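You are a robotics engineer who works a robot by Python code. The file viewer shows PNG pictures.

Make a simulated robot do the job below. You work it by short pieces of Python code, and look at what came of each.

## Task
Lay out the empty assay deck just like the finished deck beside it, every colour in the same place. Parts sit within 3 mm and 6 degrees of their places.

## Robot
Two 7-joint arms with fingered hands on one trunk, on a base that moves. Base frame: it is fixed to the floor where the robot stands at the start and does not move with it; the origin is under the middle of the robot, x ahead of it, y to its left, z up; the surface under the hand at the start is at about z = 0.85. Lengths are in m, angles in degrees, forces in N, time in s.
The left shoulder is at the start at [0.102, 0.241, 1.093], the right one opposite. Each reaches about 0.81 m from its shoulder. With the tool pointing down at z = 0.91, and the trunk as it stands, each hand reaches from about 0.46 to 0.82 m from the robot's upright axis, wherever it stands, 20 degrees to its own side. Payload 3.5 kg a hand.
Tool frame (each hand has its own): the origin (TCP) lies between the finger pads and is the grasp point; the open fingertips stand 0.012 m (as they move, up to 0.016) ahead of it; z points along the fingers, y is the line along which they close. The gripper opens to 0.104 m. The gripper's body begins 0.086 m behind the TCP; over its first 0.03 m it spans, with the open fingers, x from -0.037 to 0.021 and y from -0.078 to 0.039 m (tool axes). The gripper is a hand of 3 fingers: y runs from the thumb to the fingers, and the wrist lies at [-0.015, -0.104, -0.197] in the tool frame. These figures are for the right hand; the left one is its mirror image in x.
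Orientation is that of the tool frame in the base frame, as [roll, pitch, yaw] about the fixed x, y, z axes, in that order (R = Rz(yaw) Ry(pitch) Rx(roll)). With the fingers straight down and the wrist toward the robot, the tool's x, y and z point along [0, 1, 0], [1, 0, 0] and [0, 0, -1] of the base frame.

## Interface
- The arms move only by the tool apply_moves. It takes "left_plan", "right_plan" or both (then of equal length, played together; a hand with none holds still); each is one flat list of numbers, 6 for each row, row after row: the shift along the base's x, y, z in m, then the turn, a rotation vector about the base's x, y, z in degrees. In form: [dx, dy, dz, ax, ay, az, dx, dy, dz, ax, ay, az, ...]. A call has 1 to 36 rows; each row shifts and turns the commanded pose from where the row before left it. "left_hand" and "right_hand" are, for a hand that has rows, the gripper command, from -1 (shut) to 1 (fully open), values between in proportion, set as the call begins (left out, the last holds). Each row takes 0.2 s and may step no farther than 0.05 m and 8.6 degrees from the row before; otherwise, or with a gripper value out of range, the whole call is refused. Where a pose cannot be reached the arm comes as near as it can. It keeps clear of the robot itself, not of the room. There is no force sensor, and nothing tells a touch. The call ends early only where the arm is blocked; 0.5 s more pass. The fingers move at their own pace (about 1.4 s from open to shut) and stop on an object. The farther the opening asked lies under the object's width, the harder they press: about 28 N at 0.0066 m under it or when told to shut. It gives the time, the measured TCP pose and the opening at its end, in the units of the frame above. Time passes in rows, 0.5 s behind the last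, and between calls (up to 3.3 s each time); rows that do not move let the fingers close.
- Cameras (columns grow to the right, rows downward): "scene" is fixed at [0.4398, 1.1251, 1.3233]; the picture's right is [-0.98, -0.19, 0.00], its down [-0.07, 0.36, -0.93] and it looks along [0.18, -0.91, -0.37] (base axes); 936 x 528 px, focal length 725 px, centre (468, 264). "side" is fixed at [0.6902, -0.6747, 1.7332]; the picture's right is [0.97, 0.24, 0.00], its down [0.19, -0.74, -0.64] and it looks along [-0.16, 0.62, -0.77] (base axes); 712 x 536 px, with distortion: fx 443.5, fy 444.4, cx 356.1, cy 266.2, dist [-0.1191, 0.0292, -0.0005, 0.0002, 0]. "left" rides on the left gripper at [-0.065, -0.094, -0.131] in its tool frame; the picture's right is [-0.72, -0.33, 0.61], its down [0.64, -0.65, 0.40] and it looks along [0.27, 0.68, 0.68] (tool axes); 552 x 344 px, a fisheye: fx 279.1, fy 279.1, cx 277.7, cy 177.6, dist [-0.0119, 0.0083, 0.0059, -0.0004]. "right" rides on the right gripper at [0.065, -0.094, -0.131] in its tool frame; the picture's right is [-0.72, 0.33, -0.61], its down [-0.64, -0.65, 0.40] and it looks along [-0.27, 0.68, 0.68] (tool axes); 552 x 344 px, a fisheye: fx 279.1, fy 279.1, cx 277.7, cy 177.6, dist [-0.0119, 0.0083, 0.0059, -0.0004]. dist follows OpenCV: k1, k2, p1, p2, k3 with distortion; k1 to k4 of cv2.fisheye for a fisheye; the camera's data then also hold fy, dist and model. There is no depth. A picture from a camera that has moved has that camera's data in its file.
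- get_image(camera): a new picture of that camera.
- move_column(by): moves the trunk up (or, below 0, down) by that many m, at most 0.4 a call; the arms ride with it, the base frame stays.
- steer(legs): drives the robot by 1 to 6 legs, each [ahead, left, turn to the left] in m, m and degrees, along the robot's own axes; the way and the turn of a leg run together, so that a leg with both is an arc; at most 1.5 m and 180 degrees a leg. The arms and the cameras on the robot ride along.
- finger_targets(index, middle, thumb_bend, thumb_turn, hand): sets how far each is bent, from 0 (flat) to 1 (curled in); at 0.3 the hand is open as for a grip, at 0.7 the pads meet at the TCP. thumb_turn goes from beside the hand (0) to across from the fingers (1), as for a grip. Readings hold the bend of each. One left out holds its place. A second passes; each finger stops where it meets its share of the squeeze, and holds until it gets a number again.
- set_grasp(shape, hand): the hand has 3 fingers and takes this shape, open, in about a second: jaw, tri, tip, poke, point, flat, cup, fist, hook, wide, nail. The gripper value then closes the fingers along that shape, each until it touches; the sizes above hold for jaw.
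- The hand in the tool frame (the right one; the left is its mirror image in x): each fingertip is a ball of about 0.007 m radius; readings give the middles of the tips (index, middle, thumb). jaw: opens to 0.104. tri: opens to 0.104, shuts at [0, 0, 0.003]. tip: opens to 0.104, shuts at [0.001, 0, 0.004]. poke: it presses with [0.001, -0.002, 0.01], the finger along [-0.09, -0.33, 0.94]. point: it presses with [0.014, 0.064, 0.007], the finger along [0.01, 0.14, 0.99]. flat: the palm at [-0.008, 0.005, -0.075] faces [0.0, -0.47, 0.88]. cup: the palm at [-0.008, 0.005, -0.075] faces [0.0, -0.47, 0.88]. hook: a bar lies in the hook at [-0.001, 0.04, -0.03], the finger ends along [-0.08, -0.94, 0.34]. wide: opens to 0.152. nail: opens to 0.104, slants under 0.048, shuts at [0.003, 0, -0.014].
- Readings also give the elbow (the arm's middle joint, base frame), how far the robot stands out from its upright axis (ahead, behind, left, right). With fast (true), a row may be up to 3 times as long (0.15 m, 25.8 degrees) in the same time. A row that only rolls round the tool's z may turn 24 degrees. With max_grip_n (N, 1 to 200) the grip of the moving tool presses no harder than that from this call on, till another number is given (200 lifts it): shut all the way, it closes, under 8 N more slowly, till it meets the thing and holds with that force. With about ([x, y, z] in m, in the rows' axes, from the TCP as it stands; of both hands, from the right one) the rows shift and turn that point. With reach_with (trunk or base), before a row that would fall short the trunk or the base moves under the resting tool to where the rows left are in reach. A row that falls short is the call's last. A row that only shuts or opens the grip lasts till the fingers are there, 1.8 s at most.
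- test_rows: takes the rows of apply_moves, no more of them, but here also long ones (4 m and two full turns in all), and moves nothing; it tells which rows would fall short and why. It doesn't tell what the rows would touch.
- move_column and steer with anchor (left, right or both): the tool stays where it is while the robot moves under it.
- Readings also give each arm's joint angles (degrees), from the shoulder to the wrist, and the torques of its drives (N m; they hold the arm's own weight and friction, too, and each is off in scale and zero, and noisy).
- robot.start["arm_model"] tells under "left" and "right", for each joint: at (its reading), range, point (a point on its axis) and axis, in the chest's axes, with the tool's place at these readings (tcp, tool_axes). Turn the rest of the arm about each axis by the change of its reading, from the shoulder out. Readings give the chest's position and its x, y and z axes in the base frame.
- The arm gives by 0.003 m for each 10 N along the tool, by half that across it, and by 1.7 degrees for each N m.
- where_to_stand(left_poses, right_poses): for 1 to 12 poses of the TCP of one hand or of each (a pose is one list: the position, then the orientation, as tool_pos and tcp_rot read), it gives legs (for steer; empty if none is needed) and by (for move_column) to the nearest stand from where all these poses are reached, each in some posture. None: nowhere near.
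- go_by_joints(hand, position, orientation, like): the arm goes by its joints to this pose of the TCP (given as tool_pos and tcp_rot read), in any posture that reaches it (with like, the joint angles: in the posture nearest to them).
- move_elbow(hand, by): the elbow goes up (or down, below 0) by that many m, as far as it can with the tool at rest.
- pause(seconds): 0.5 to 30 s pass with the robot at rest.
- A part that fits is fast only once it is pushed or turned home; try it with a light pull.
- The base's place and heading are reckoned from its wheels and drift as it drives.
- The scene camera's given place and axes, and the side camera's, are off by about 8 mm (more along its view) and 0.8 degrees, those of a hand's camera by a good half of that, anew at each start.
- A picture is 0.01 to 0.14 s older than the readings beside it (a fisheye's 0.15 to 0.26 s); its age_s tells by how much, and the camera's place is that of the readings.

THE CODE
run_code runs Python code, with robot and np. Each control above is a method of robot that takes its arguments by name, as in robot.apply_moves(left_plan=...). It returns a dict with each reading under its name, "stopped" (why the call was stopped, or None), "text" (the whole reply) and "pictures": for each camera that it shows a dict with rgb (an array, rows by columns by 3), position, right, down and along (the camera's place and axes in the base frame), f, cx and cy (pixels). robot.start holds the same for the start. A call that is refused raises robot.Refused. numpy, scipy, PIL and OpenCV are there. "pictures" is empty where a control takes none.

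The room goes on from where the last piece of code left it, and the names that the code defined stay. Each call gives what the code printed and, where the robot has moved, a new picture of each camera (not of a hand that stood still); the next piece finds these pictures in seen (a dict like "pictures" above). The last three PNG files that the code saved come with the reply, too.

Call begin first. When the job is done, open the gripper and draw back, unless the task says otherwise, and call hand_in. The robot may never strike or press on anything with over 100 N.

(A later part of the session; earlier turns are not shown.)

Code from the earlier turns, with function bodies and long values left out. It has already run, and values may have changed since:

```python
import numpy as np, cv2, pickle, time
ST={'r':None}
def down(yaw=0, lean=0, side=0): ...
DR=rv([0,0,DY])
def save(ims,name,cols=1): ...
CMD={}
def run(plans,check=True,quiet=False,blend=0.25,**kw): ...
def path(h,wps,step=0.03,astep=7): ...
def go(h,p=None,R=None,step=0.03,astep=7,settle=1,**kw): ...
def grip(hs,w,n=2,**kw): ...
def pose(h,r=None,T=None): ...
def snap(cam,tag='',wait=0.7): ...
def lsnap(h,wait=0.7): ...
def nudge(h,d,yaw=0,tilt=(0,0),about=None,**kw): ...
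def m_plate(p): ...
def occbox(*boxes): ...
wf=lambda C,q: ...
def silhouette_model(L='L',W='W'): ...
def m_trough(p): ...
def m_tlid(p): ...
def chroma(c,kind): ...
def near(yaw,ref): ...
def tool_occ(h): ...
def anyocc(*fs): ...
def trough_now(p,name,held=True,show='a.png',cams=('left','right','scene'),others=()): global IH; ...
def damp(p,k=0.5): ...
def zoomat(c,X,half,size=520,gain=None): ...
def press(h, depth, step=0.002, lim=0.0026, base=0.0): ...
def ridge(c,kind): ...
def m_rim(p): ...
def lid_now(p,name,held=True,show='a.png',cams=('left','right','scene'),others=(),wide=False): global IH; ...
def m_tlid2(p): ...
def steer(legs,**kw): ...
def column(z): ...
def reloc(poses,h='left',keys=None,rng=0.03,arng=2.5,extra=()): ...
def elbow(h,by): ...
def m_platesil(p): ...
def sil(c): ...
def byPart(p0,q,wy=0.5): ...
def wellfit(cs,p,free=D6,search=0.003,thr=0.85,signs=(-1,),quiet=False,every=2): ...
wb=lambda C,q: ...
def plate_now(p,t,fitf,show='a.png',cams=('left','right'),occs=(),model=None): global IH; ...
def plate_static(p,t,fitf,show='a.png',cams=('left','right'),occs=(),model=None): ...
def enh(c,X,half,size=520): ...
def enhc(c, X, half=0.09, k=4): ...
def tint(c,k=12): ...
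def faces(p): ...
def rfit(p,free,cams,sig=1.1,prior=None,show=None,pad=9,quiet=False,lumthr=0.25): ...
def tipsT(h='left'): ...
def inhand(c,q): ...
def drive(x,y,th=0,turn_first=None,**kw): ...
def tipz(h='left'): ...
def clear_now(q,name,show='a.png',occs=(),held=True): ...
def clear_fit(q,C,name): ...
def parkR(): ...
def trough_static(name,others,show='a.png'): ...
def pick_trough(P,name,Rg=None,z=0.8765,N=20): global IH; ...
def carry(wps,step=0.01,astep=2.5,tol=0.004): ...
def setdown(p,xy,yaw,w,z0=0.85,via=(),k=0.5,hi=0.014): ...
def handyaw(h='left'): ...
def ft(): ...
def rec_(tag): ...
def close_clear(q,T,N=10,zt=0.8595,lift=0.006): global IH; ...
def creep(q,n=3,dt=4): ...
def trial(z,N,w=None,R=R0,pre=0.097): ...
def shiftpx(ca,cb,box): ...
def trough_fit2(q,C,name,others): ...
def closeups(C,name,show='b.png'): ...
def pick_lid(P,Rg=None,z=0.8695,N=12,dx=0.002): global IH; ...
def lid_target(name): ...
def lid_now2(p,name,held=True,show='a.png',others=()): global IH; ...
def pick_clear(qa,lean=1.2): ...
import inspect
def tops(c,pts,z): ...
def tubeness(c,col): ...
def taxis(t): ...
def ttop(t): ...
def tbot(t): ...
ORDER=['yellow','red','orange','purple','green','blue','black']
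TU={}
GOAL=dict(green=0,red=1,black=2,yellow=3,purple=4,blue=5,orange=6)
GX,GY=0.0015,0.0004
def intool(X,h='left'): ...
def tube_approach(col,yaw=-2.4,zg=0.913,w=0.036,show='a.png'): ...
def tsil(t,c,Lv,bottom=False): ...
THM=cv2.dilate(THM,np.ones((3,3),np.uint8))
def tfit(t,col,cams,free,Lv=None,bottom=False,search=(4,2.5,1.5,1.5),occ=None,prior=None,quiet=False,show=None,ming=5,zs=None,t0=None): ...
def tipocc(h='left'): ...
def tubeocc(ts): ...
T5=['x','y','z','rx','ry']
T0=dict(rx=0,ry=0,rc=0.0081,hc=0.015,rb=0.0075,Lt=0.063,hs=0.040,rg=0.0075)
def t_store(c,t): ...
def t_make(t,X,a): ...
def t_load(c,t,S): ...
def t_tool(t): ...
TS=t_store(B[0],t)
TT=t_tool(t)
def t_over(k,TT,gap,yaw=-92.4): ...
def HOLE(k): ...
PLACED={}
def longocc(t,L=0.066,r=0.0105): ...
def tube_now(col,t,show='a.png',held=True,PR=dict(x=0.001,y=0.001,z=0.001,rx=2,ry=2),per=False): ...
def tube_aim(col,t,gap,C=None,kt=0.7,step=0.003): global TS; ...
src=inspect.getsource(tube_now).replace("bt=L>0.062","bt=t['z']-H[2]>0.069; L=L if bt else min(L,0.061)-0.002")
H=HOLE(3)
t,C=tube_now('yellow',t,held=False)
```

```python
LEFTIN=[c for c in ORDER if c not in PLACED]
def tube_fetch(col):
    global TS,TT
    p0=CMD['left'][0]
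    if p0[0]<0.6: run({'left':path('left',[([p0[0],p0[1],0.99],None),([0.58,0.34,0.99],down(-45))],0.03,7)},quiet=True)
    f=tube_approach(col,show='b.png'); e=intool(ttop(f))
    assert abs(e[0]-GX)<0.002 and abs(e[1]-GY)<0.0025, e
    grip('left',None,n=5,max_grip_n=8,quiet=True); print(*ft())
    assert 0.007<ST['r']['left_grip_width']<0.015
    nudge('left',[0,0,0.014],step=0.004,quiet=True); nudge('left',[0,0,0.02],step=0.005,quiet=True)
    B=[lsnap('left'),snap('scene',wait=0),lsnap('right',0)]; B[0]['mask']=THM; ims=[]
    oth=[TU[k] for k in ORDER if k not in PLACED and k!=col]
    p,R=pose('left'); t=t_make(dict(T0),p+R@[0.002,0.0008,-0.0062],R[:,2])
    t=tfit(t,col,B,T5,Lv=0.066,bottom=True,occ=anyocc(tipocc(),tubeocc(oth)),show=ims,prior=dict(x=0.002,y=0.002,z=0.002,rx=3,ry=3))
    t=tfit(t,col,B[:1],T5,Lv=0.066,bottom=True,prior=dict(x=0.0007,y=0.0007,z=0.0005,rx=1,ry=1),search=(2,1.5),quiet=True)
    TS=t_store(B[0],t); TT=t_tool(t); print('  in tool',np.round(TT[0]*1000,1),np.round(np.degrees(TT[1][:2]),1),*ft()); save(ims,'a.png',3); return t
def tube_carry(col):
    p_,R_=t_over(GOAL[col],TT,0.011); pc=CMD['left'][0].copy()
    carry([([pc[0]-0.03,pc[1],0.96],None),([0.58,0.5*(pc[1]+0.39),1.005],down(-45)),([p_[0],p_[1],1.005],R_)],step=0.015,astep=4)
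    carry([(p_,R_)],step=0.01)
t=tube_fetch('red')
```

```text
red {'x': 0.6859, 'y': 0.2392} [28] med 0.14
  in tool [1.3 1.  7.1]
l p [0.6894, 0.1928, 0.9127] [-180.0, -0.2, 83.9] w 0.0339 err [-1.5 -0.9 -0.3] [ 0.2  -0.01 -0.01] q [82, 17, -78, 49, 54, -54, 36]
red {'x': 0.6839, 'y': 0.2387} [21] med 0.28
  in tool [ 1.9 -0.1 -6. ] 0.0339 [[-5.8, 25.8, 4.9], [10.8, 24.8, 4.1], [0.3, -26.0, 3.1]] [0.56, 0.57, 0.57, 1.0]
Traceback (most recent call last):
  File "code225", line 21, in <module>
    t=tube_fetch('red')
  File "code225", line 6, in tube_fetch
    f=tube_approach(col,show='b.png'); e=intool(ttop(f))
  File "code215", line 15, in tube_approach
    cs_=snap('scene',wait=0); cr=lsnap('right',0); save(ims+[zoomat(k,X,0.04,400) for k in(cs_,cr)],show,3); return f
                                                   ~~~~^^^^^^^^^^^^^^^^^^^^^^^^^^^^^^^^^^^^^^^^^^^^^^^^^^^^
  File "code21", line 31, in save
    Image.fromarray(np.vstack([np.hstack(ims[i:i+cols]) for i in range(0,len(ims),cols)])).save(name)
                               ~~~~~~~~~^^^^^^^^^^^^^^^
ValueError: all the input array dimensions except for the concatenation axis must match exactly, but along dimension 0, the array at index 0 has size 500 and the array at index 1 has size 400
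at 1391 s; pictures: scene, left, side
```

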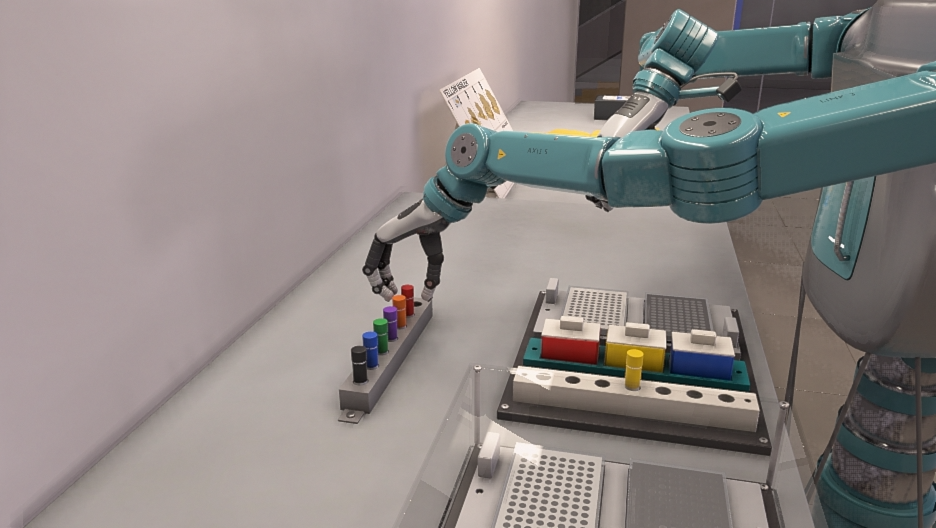

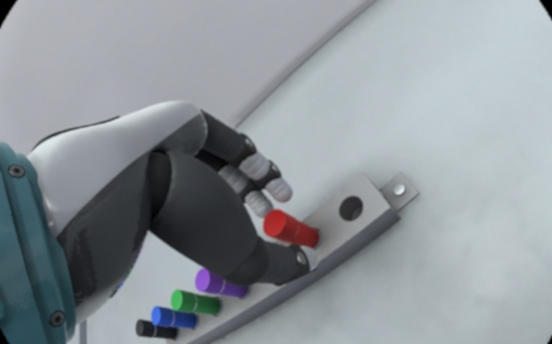

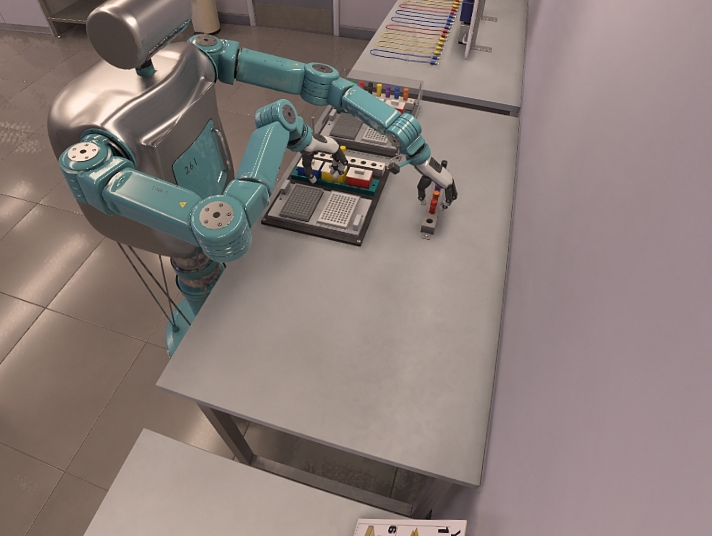

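```python
exec(inspect.getsource(tube_approach).replace("zoomat(k,X,0.04,400)","zoomat(k,X,0.04,500)"))
def tube_lift(col):
    global TS,TT
    grip('left',None,n=5,max_grip_n=8,quiet=True); print(*ft())
    assert 0.007<ST['r']['left_grip_width']<0.015
    nudge('left',[0,0,0.014],step=0.004,quiet=True); nudge('left',[0,0,0.02],step=0.005,quiet=True)
    B=[lsnap('left'),snap('scene',wait=0)]; B[0]['mask']=THM; ims=[]
    oth=[TU[k] for k in ORDER if k not in PLACED and k!=col]
    p,R=pose('left'); t=t_make(dict(T0),p+R@[0.002,0.0008,-0.0062],R[:,2])
    t=tfit(t,col,B,T5,Lv=0.066,bottom=True,occ=anyocc(tipocc(),tubeocc(oth)),show=ims,prior=dict(x=0.001,y=0.001,z=0.001,rx=3,ry=3))
    t=tfit(t,col,B[:1],T5,Lv=0.066,bottom=True,prior=dict(x=0.0007,y=0.0007,z=0.0005,rx=1,ry=1),search=(2,1.5),quiet=True)
    TS=t_store(B[0],t); TT=t_tool(t); print('  in tool',np.round(TT[0]*1000,1),np.round(np.degrees(TT[1][:2]),1),*ft()); save(ims,'b.png',2)
    assert np.degrees(np.hypot(*TT[1][:2]))<6
    return t
def tube_fetch(col):
    p0=CMD['left'][0]
    if p0[0]<0.6: run({'left':path('left',[([p0[0],p0[1],0.99],None),([0.58,0.34,0.99],down(-45))],0.03,7)},quiet=True)
    f=tube_approach(col,show='b.png'); e=intool(ttop(f))
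    assert abs(e[0]-GX)<0.002 and abs(e[1]-GY)<0.0025, e
    return tube_lift(col)
t=tube_lift('red'); tube_carry('red')
go('right',[0.37,0.14,1.03],down(42),quiet=True)
t,C=tube_now('red',t,per=True); print(*ft())
```

```text
0.0083 [[-5.9, 9.8, 4.1], [10.6, 13.5, 4.2], [0.1, -14.1, 2.8]] [0.67, 0.66, 0.67, 1.0]
red {'x': 0.6855, 'y': 0.2405, 'z': 0.9523, 'rx': 0.09, 'ry': 2.09} [51, 57] med 0.26
  in tool [ 2.7  1.2 -6.5] [-0.1 -2.1] 0.0078 [[-5.6, 10.1, 4.4], [10.7, 11.9, 3.8], [0.1, -14.1, 2.8]] [0.67, 0.66, 0.67, 1.0]
l p [0.6597, 0.1943, 0.9592] [-180.0, -0.2, 83.9] w 0.0078 err [-1.2 -1.3 -0.8] [ 0.2  -0.01 -0.01] q [84, 25, -77, 67, 52, -64, 43]
l p [0.5896, 0.2754, 1.0054] [179.9, 0.0, 41.4] w 0.0084 err [-1.  -0.9  0.4] [-0.07 -0.07  0.09] q [83, 47, -69, 80, 88, -63, -16]
l p [0.3358, 0.3726, 1.0042] [179.9, 0.3, -6.1] w 0.0093 err [ 1.  -0.3 -0.8] [-0.09  0.3  -0.01] q [66, 87, -60, 117, 122, -74, -68]
l p [0.3362, 0.3727, 0.9552] [179.9, -0.1, -6.1] w 0.0089 err [ 1.3 -0.1 -0.9] [-0.1  -0.1  -0.01] q [60, 86, -64, 116, 118, -67, -72]
  rec left [ 0.4 -0.4  1. ] [ 0.   -0.01  0.11] n 280 med 0.14
  rec scene [-0.3 -0.5  0.1] [ 0.01 -0.01 -0.1 ] n 316 med 0.08
  rec right [ 0.3 -0.8  0.4] [ 0.   -0.01  0.11] n 312 med 0.13
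  pred end u 2.45 v -1.26 z 10.73 | at rim u 2.48 v -0.88 | top z 0.9629 | lean(end) u 0.1 v 2.0 deg [51] 0.16
  fit  end u 4.33 v -2.38 z 10.43 | at rim u 4.05 v -2.05 | top z 0.9626 | lean(end) u -1.5 v 1.8 deg [49, 56, 42] 0.35
  left end u 4.22 v -2.30 z 10.43 | at rim u 3.97 v -1.97 | top z 0.9626 | lean(end) u -1.3 v 1.8 deg [51] 0.19
  scen end u 4.61 v -2.17 z 10.48 | at rim u 4.33 v -1.78 | top z 0.9626 | lean(end) u -1.6 v 2.1 deg [57] 0.39
  righ end u 4.59 v -2.68 z 10.48 | at rim u 4.32 v -2.63 | top z 0.9627 | lean(end) u -1.4 v 0.3 deg [38] 0.18
0.0074 [[-5.9, 5.8, 2.7], [11.4, 14.2, 3.9], [1.2, -11.9, 3.5]] [0.7, 0.65, 0.67, 1.0]
at 1408 s; pictures: scene, right, left, side, b.png, a.png
```

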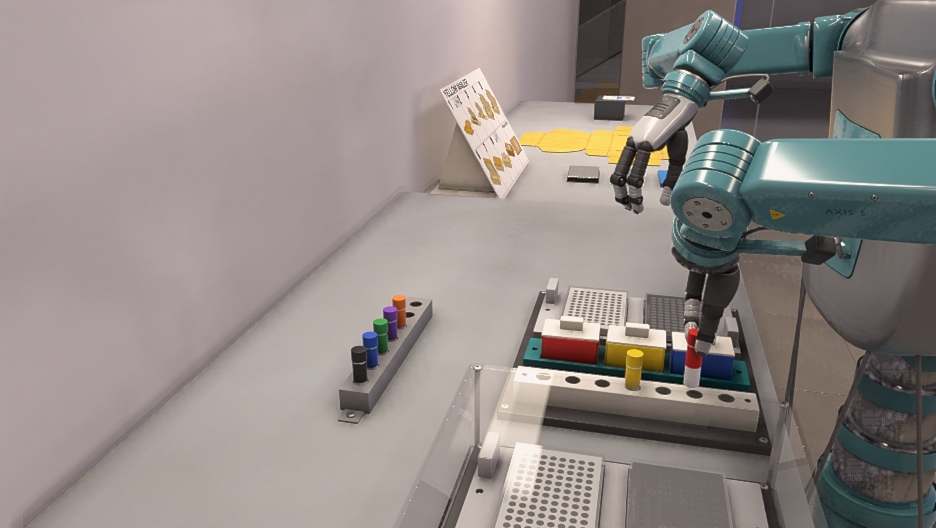

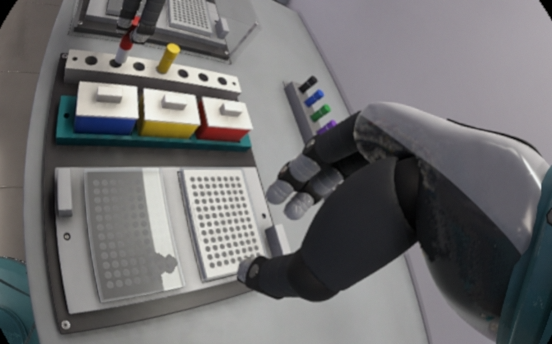

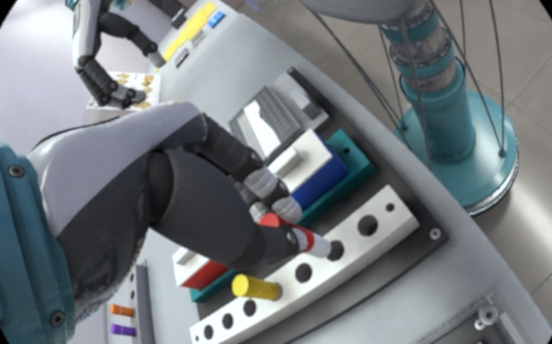

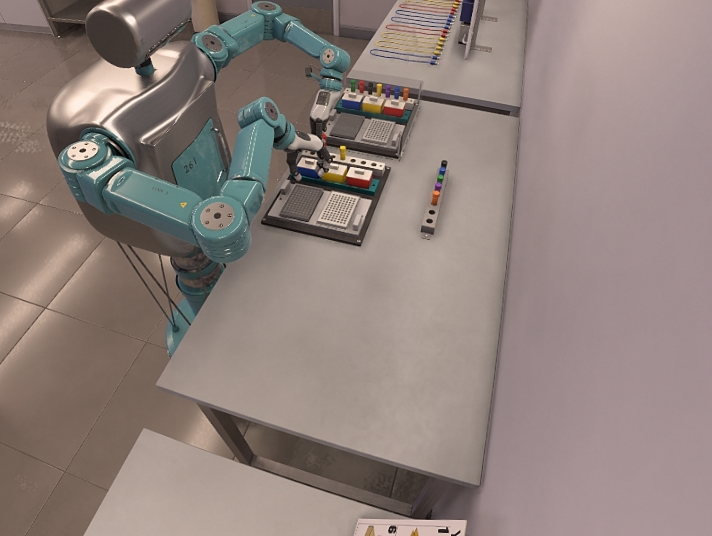

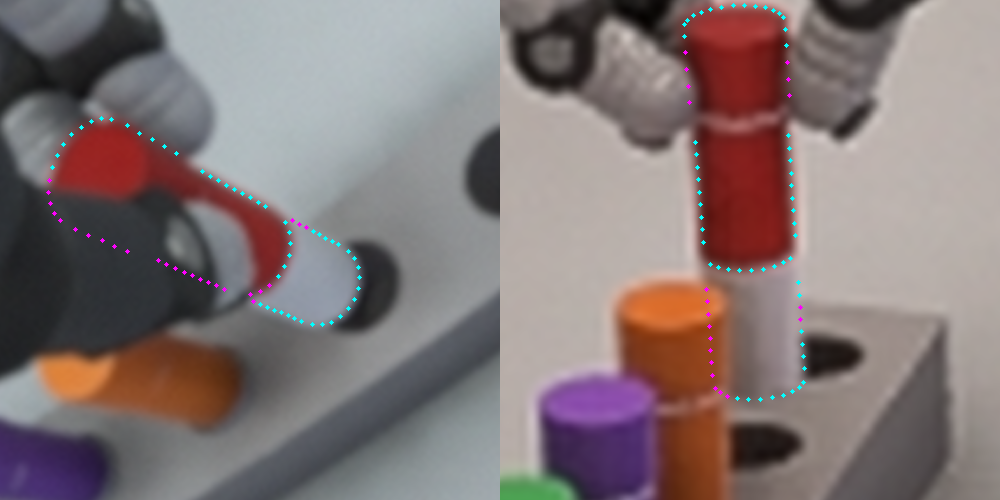

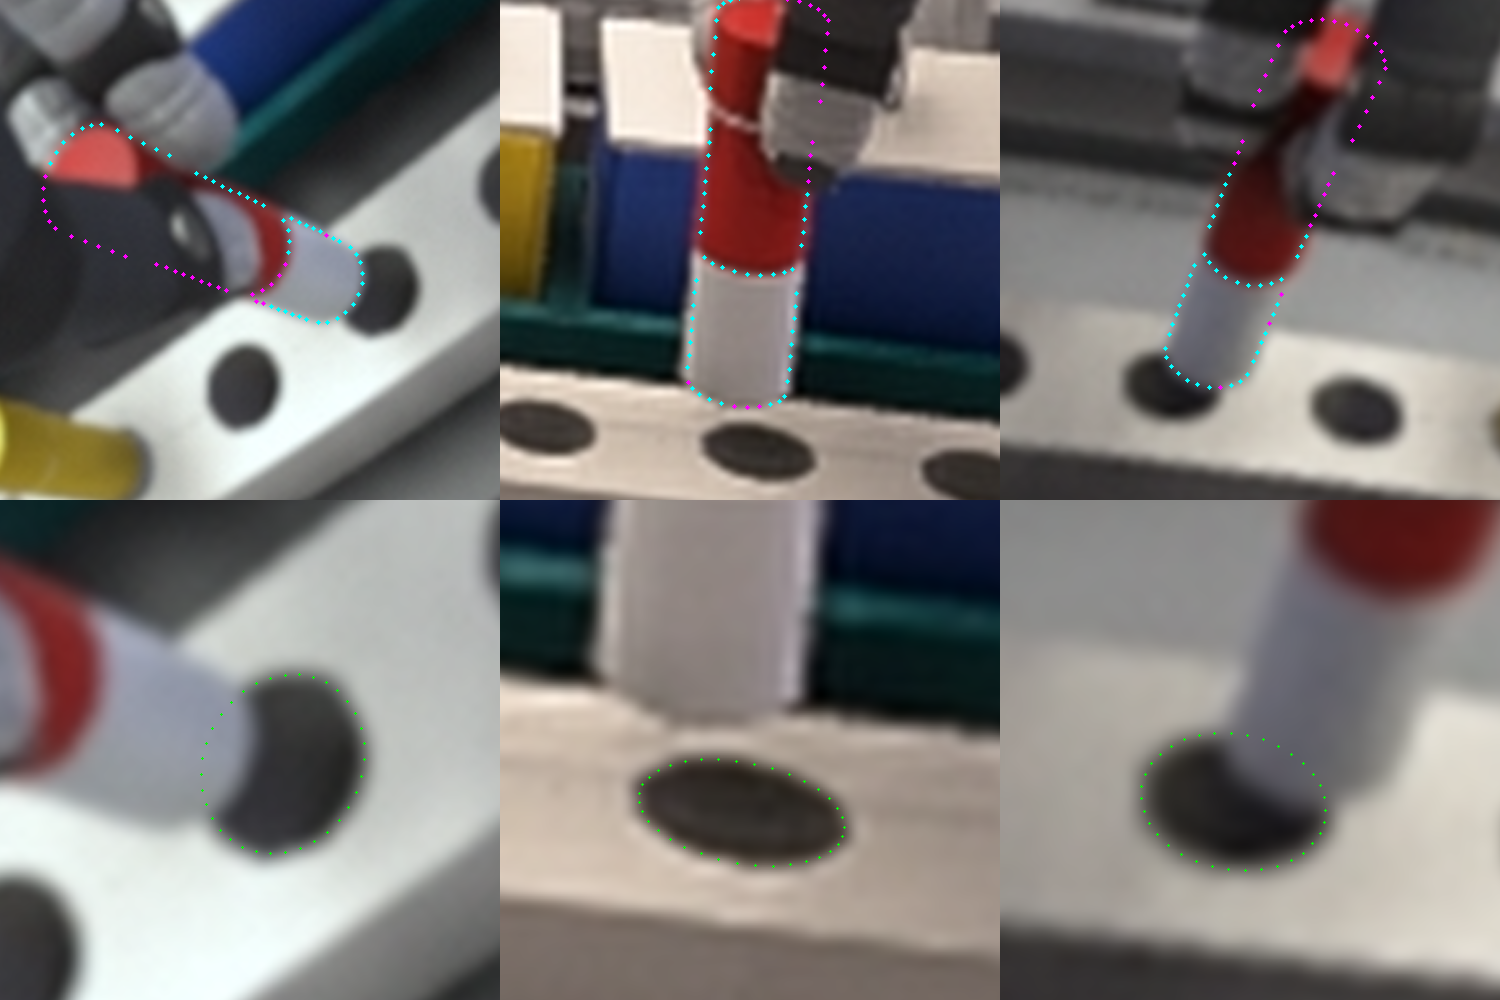

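```python
tube_aim('red',t,0.0075,C,step=0.004)
t,C=tube_now('red',t); print(*ft())
```

```text
pred end u 0.18 v -0.08 z 7.74 | at rim u 0.09 v 0.01 | top z 0.9600 | lean(end) u -0.7 v 0.7 deg [49, 56, 42] 0.35
  fit  end u 0.09 v 0.42 z 7.73 | at rim u -0.02 v 0.62 | top z 0.9599 | lean(end) u -0.9 v 1.5 deg [47, 61, 42] 0.28
0.0077 [[-5.9, 5.8, 2.7], [11.4, 14.2, 3.9], [-0.7, -11.6, 2.6]] [0.7, 0.65, 0.67, 1.0]
at 1410 s; pictures: scene, left, side, a.png
```

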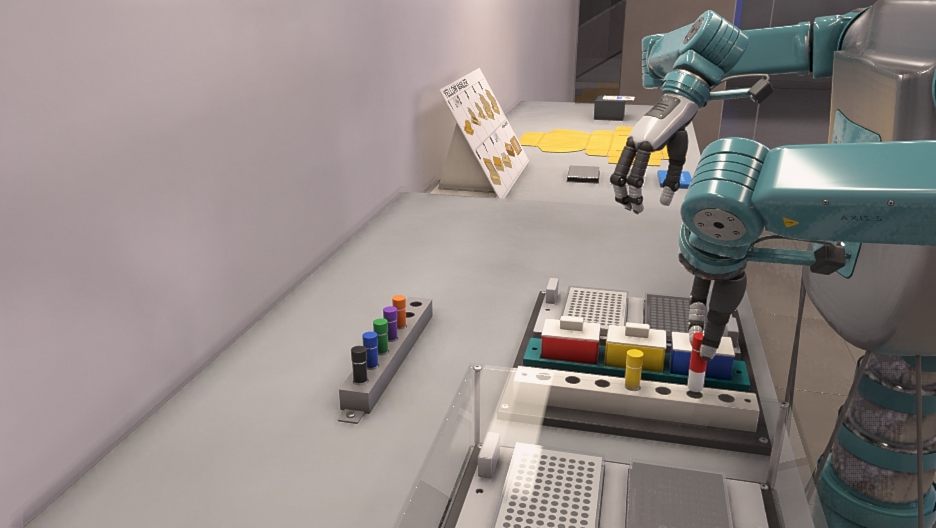

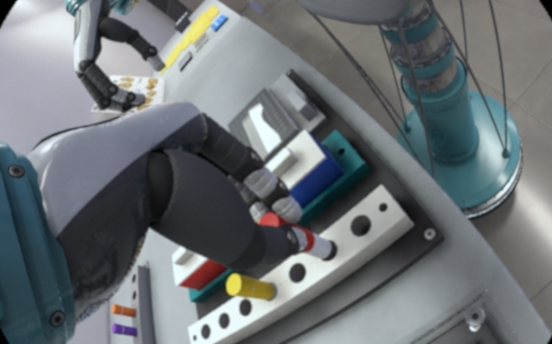

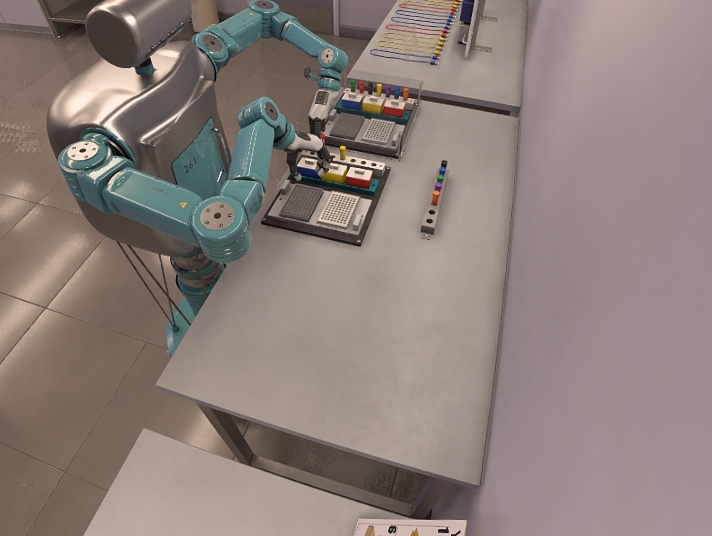

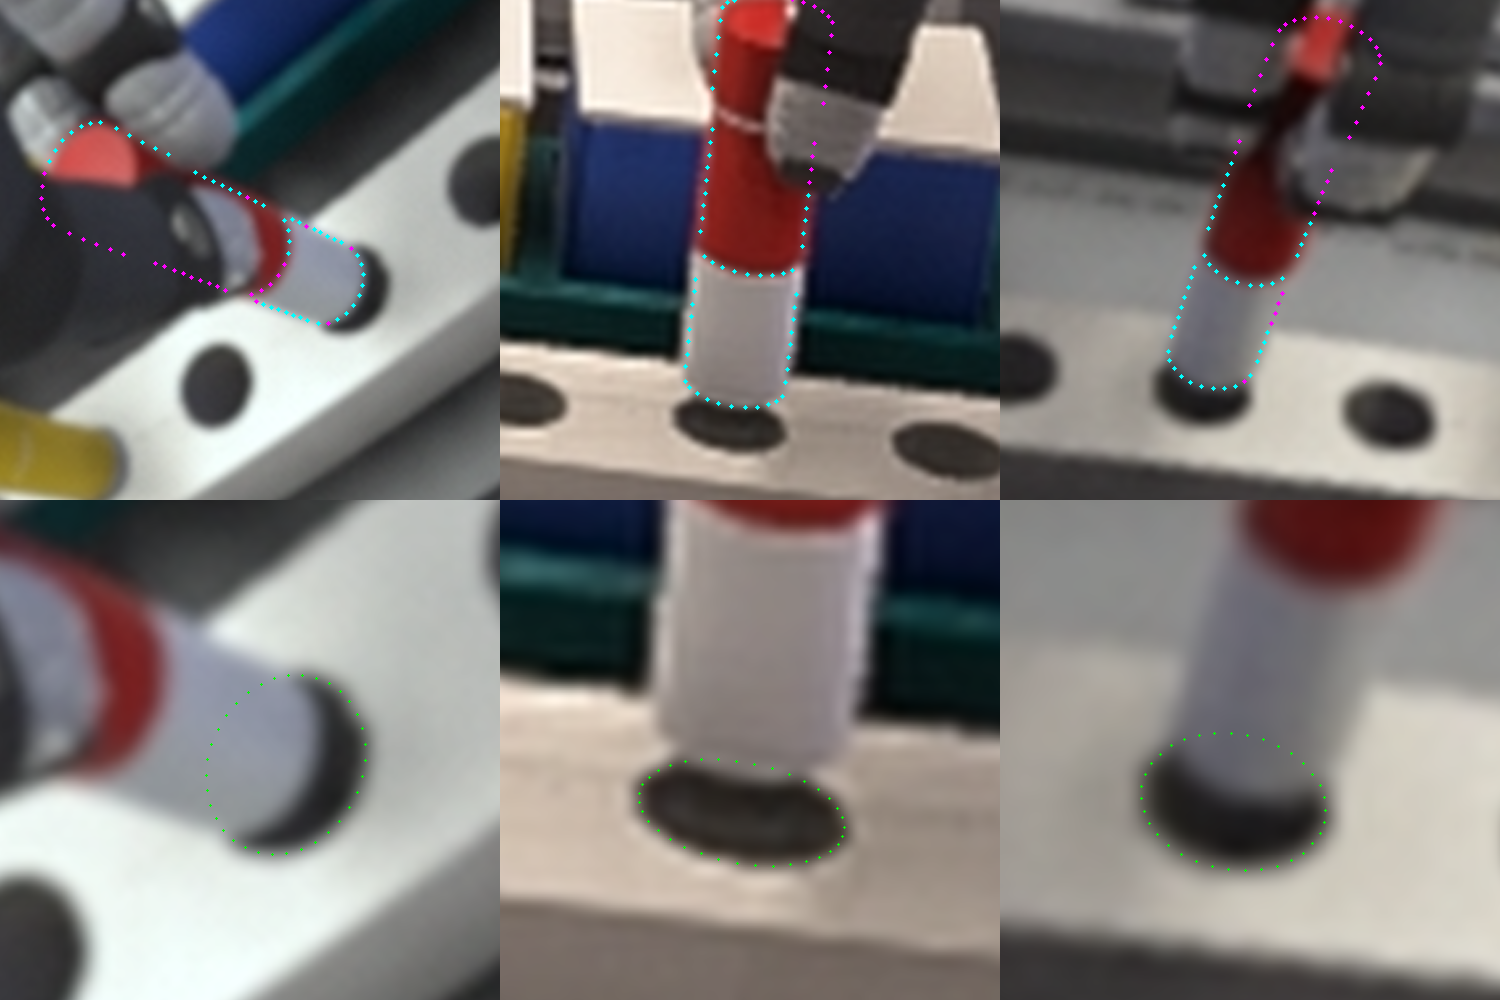

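```python
H=HOLE(1); e=tbot(t)-H
nudge('left',[-e[0]*0.7,-e[1]*0.7,0.002-e[2]],step=0.003,quiet=True)
press('left',0.005,step=0.0017,lim=0.002)
t,C=tube_now('red',t); print(*ft())
```

```text
pressed 5.0 of 5.0 mm, lag [np.float64(0.2), np.float64(-1.0), np.float64(-0.4)]
  pred end u -0.59 v -0.34 z -2.63 | at rim u -0.55 v -0.36 | top z 0.9496 | lean(end) u -0.8 v 0.6 deg [47, 61, 42] 0.28
  fit  end u -0.47 v -0.36 z -2.65 | at rim u -0.43 v -0.39 | top z 0.9496 | lean(end) u -0.8 v 0.7 deg [30, 46, 30] 0.32
0.0077 [[-5.9, 5.8, 2.7], [11.4, 14.2, 3.9], [-0.7, -11.6, 2.6]] [0.7, 0.65, 0.67, 1.0]
at 1413 s; pictures: scene, left, side, a.png
```

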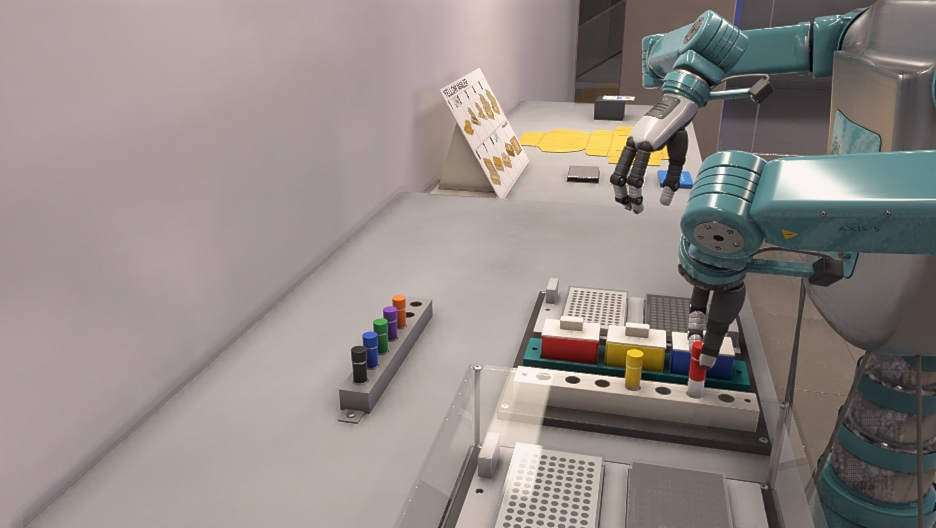

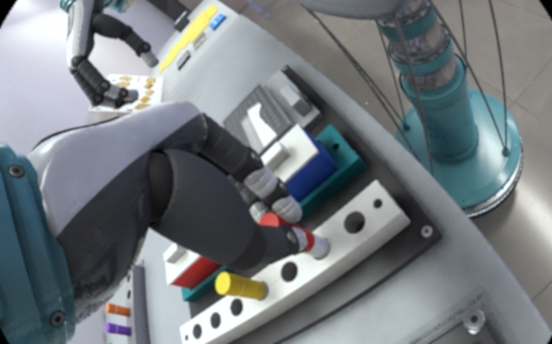

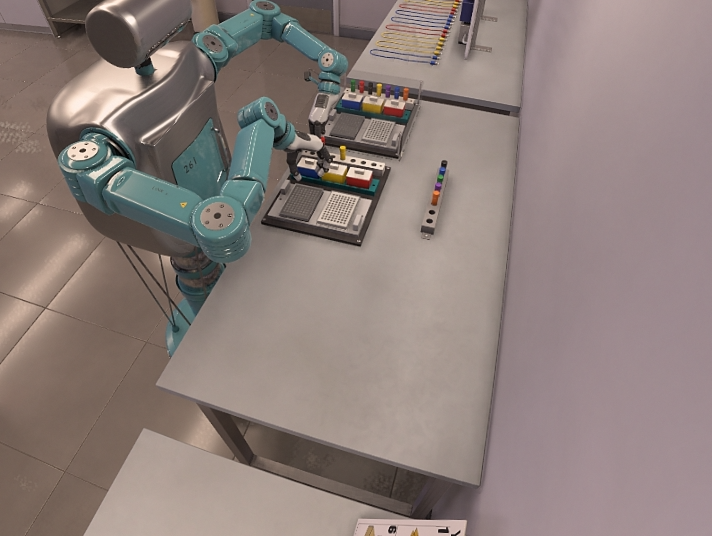

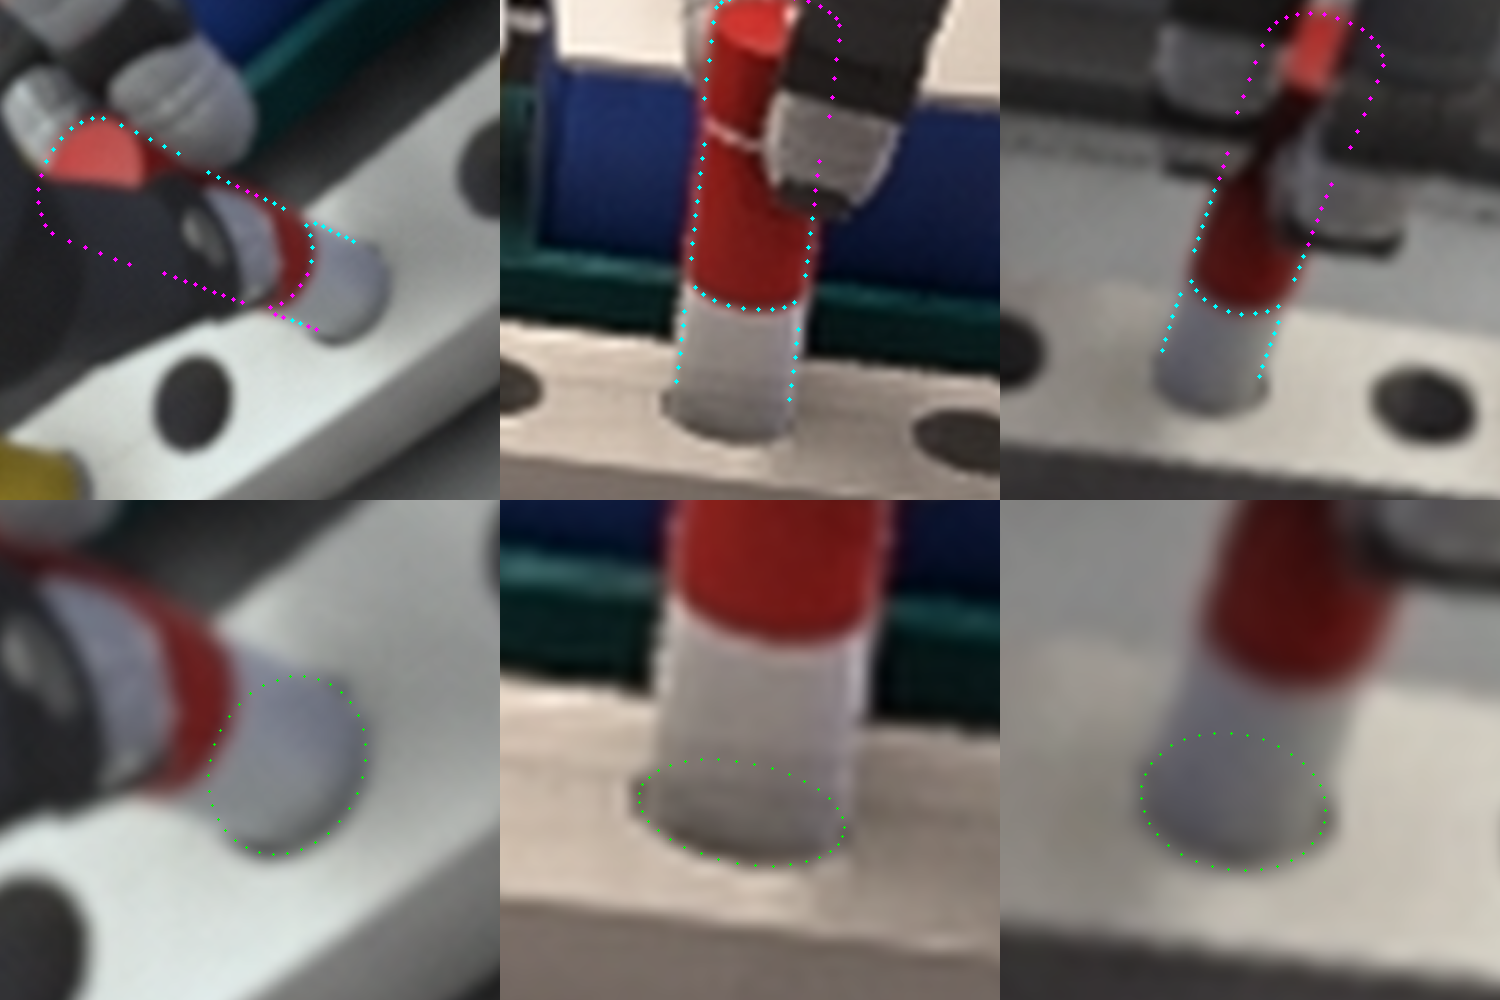

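```python
def tube_finish(col,t):
    H=HOLE(GOAL[col]); e=(ttop(t)+taxis(t)*0.04-H); d=t['z']-0.9305
    nudge('left',[-e[0]*0.5,-e[1]*0.5,-0.001],quiet=True)
    done,lag=press('left',d-0.001,step=0.003,lim=0.0022)
    assert done>d-0.0045, 'stuck early'
    if lag<0.0012: press('left',0.002,step=0.001,lim=0.0012)
    grip('left',0.034,n=4,quiet=True); print(*ft())
    nudge('left',[0,0,0.02],step=0.005,quiet=True); nudge('left',[0.03,0,0.03],step=0.015,quiet=True)
    t=dict(T0,x=H[0],y=H[1],z=0.9315)
    t,C=tube_now(col,t,held=False); PLACED[col]=t; return t
t=tube_finish('red',t)
```

```text
pressed 18.1 of 18.1 mm, lag [np.float64(0.4), np.float64(1.2), np.float64(-0.0), np.float64(0.7), np.float64(-0.9), np.float64(1.4), np.float64(1.4)]
0.0325 [[-5.8, 23.5, 3.8], [11.3, 24.2, 3.6], [0.5, -25.4, 2.7]] [0.57, 0.57, 0.57, 1.0]
  fit  end u 0.27 v 0.92 z -20.03 | at rim u 0.32 v 0.38 | top z 0.9322 | lean(end) u -0.1 v 1.5 deg [41, 41, 41] 0.28
at 1423 s; pictures: scene, left, side, a.png
```

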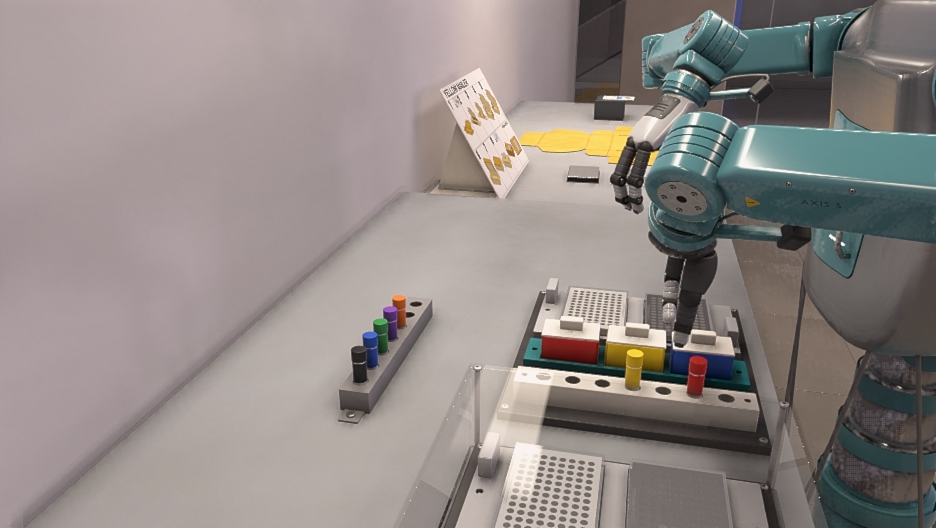

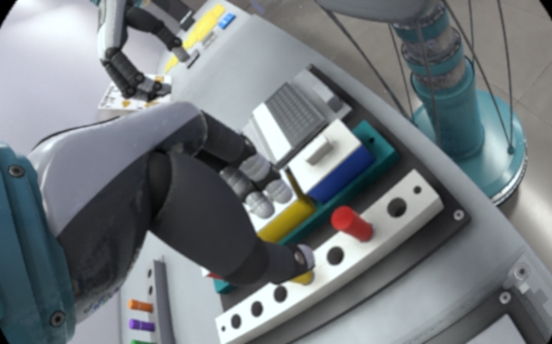

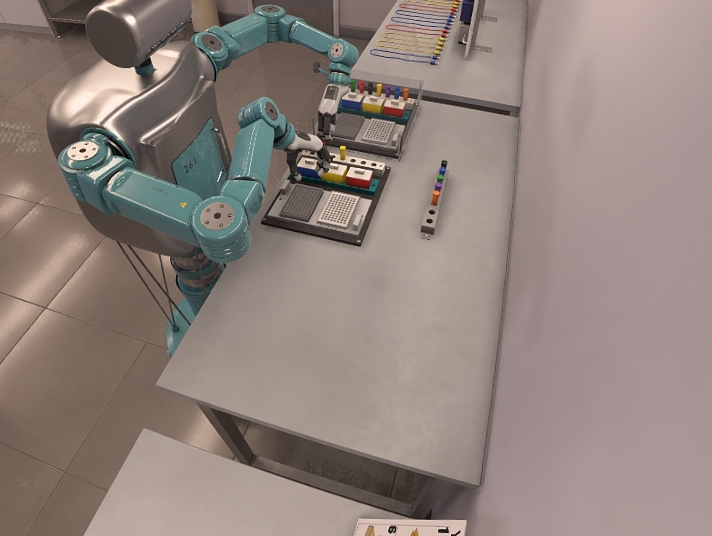

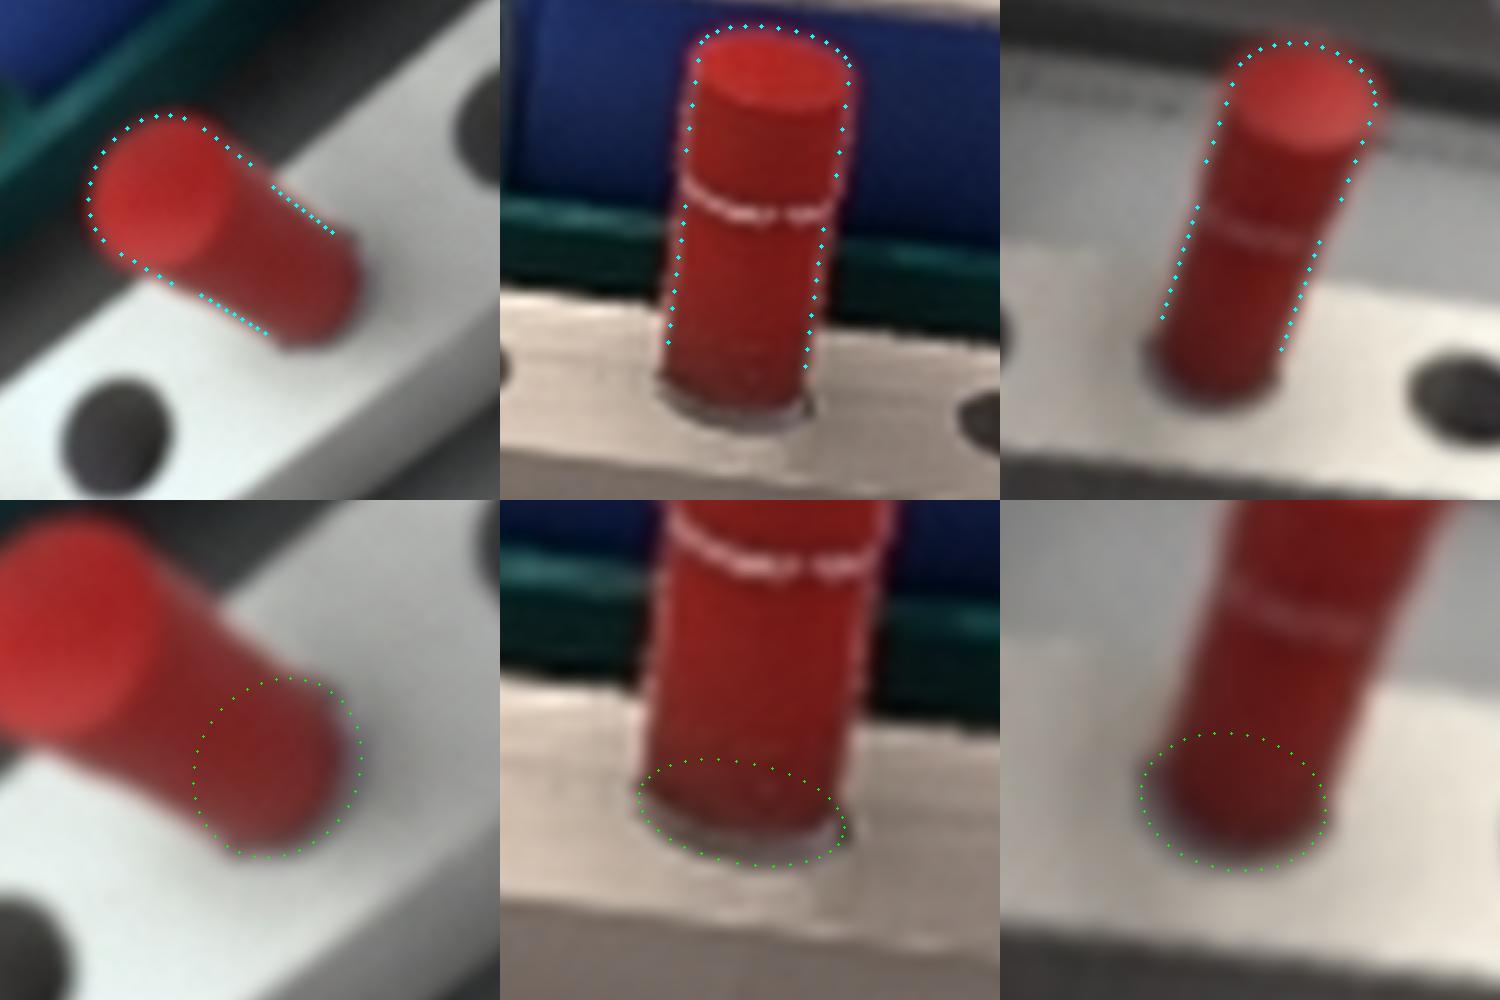

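```python
GX=0.001
exec(inspect.getsource(tube_lift).replace("grip('left',None,n=5","grip('left',0.003,n=5"))
t=tube_fetch('orange'); print(*ft())
```

```text
orange {'x': 0.6883, 'y': 0.2757} [27] med 0.20
  in tool [1.9 0.3 7.9]
l p [0.6966, 0.2293, 0.9125] [-179.9, 0.0, 83.8] w 0.0349 err [ 1.2 -0.8 -0.5] [ 0.    0.1  -0.11] q [82, 20, -78, 47, 58, -52, 31]
orange {'x': 0.687, 'y': 0.2758} [22] med 0.15
  in tool [ 1.7 -1.8 -6.3] 0.0349 [[-5.8, 24.4, 3.9], [11.5, 24.4, 3.7], [0.4, -25.9, 3.1]] [0.56, 0.56, 0.56, 1.0]
0.0091 [[-5.9, 10.0, 3.6], [10.9, 10.1, 4.6], [0.6, -14.9, 3.1]] [0.68, 0.68, 0.64, 1.0]
orange {'x': 0.6889, 'y': 0.2747, 'z': 0.9529, 'rx': -0.39, 'ry': 2.69} [50, 57] med 0.23
  in tool [-0.4  0.1 -6.4] [-0.6 -2.7] 0.008 [[-5.9, 10.0, 3.6], [11.5, 8.8, 3.8], [-0.9, -15.5, 3.7]] [0.67, 0.68, 0.64, 1.0]
0.008 [[-5.9, 10.0, 3.6], [11.5, 8.8, 3.8], [-0.9, -15.5, 3.7]] [0.67, 0.68, 0.64, 1.0]
at 1437 s; pictures: scene, left, side, b.png
```

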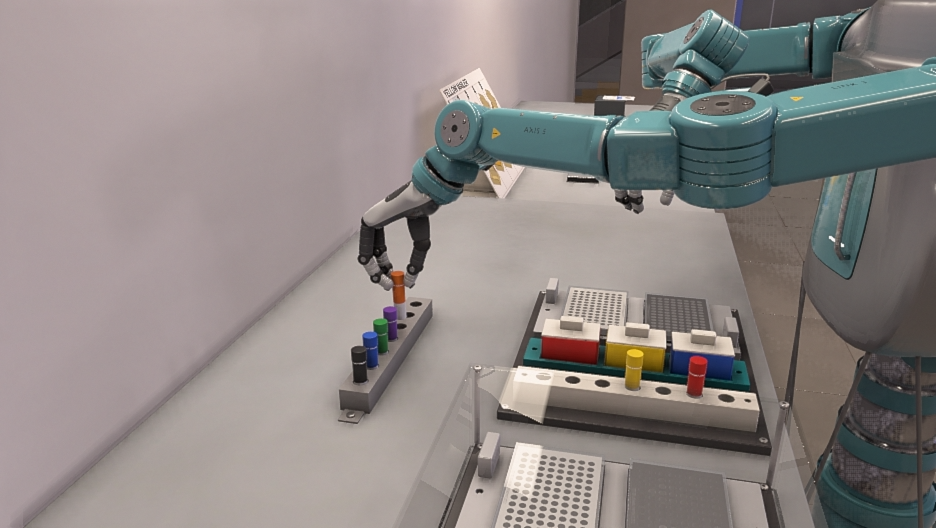

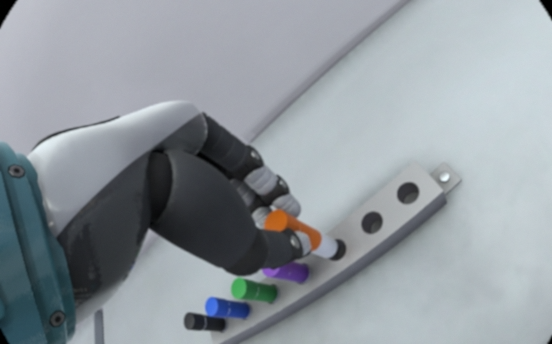

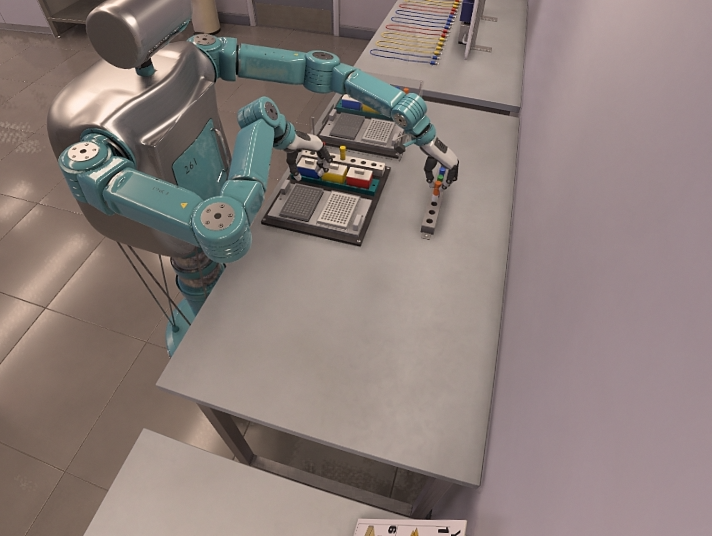

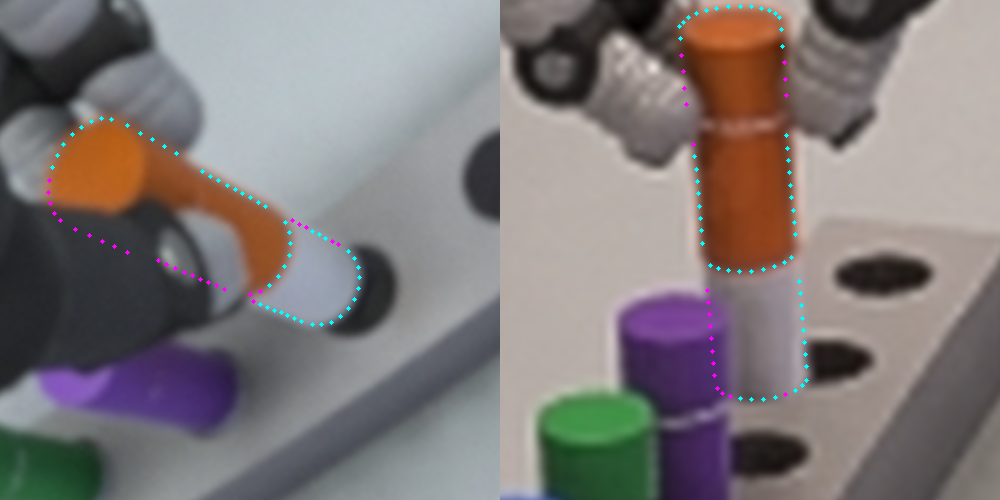

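```python
def tube_hover(col,t,xr):
    tube_carry(col)
    go('right',[xr,0.14,1.03],down(42),quiet=True)
    t,C=tube_now(col,t,show='b.png'); print(*ft())
    assert t['_med']<0.5 and np.linalg.norm((tbot(t)-HOLE(GOAL[col]))[:2])<0.007
    tube_aim(col,t,0.0075,C,step=0.004)
    t,C=tube_now(col,t); print(*ft()); return t,C
t,C=tube_hover('orange',t,0.48)
```

```text
l p [0.6656, 0.2329, 0.9596] [-179.9, 0.0, 83.9] w 0.008 err [ 0.1  0.8 -0.4] [ 0.    0.1  -0.01] q [86, 30, -80, 67, 57, -60, 40]
l p [0.5939, 0.2943, 1.0052] [179.7, 0.0, 41.4] w 0.008 err [ 2.1 -0.2  0.2] [-0.21 -0.21  0.09] q [85, 49, -72, 78, 92, -61, -20]
l p [0.502, 0.3534, 1.0045] [180.0, 0.0, -6.3] w 0.008 err [ 0.  -0.1 -0.5] [-0.    0.   -0.21] q [80, 54, -65, 74, 114, -88, -74]
l p [0.5028, 0.3526, 0.9558] [-179.9, -0.3, -6.2] w 0.008 err [ 0.9 -0.9 -0.1] [ 0.09 -0.3  -0.11] q [77, 55, -69, 74, 114, -82, -78]
  pred end u 2.99 v -0.14 z 10.67 | at rim u 2.94 v 0.38 | top z 0.9628 | lean(end) u -0.3 v 2.8 deg [51] 0.16
  fit  end u 2.98 v -0.12 z 11.08 | at rim u 3.02 v 0.38 | top z 0.9632 | lean(end) u 0.2 v 2.6 deg [54, 47, 46] 0.39
0.008 [[-5.9, 10.0, 3.6], [11.5, 8.8, 3.8], [-0.9, -15.5, 3.7]] [0.67, 0.68, 0.64, 1.0]
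  pred end u 0.42 v 0.30 z 7.05 | at rim u 0.43 v 0.39 | top z 0.9593 | lean(end) u 0.1 v 0.8 deg [54, 47, 46] 0.39
  fit  end u 0.41 v 0.39 z 7.17 | at rim u 0.42 v 0.49 | top z 0.9594 | lean(end) u 0.1 v 0.8 deg [54, 48, 45] 0.29
0.008 [[-5.9, 10.0, 3.6], [11.5, 8.8, 3.8], [-0.9, -15.5, 3.7]] [0.67, 0.68, 0.64, 1.0]
at 1449 s; pictures: scene, right, left, side, b.png, a.png
```

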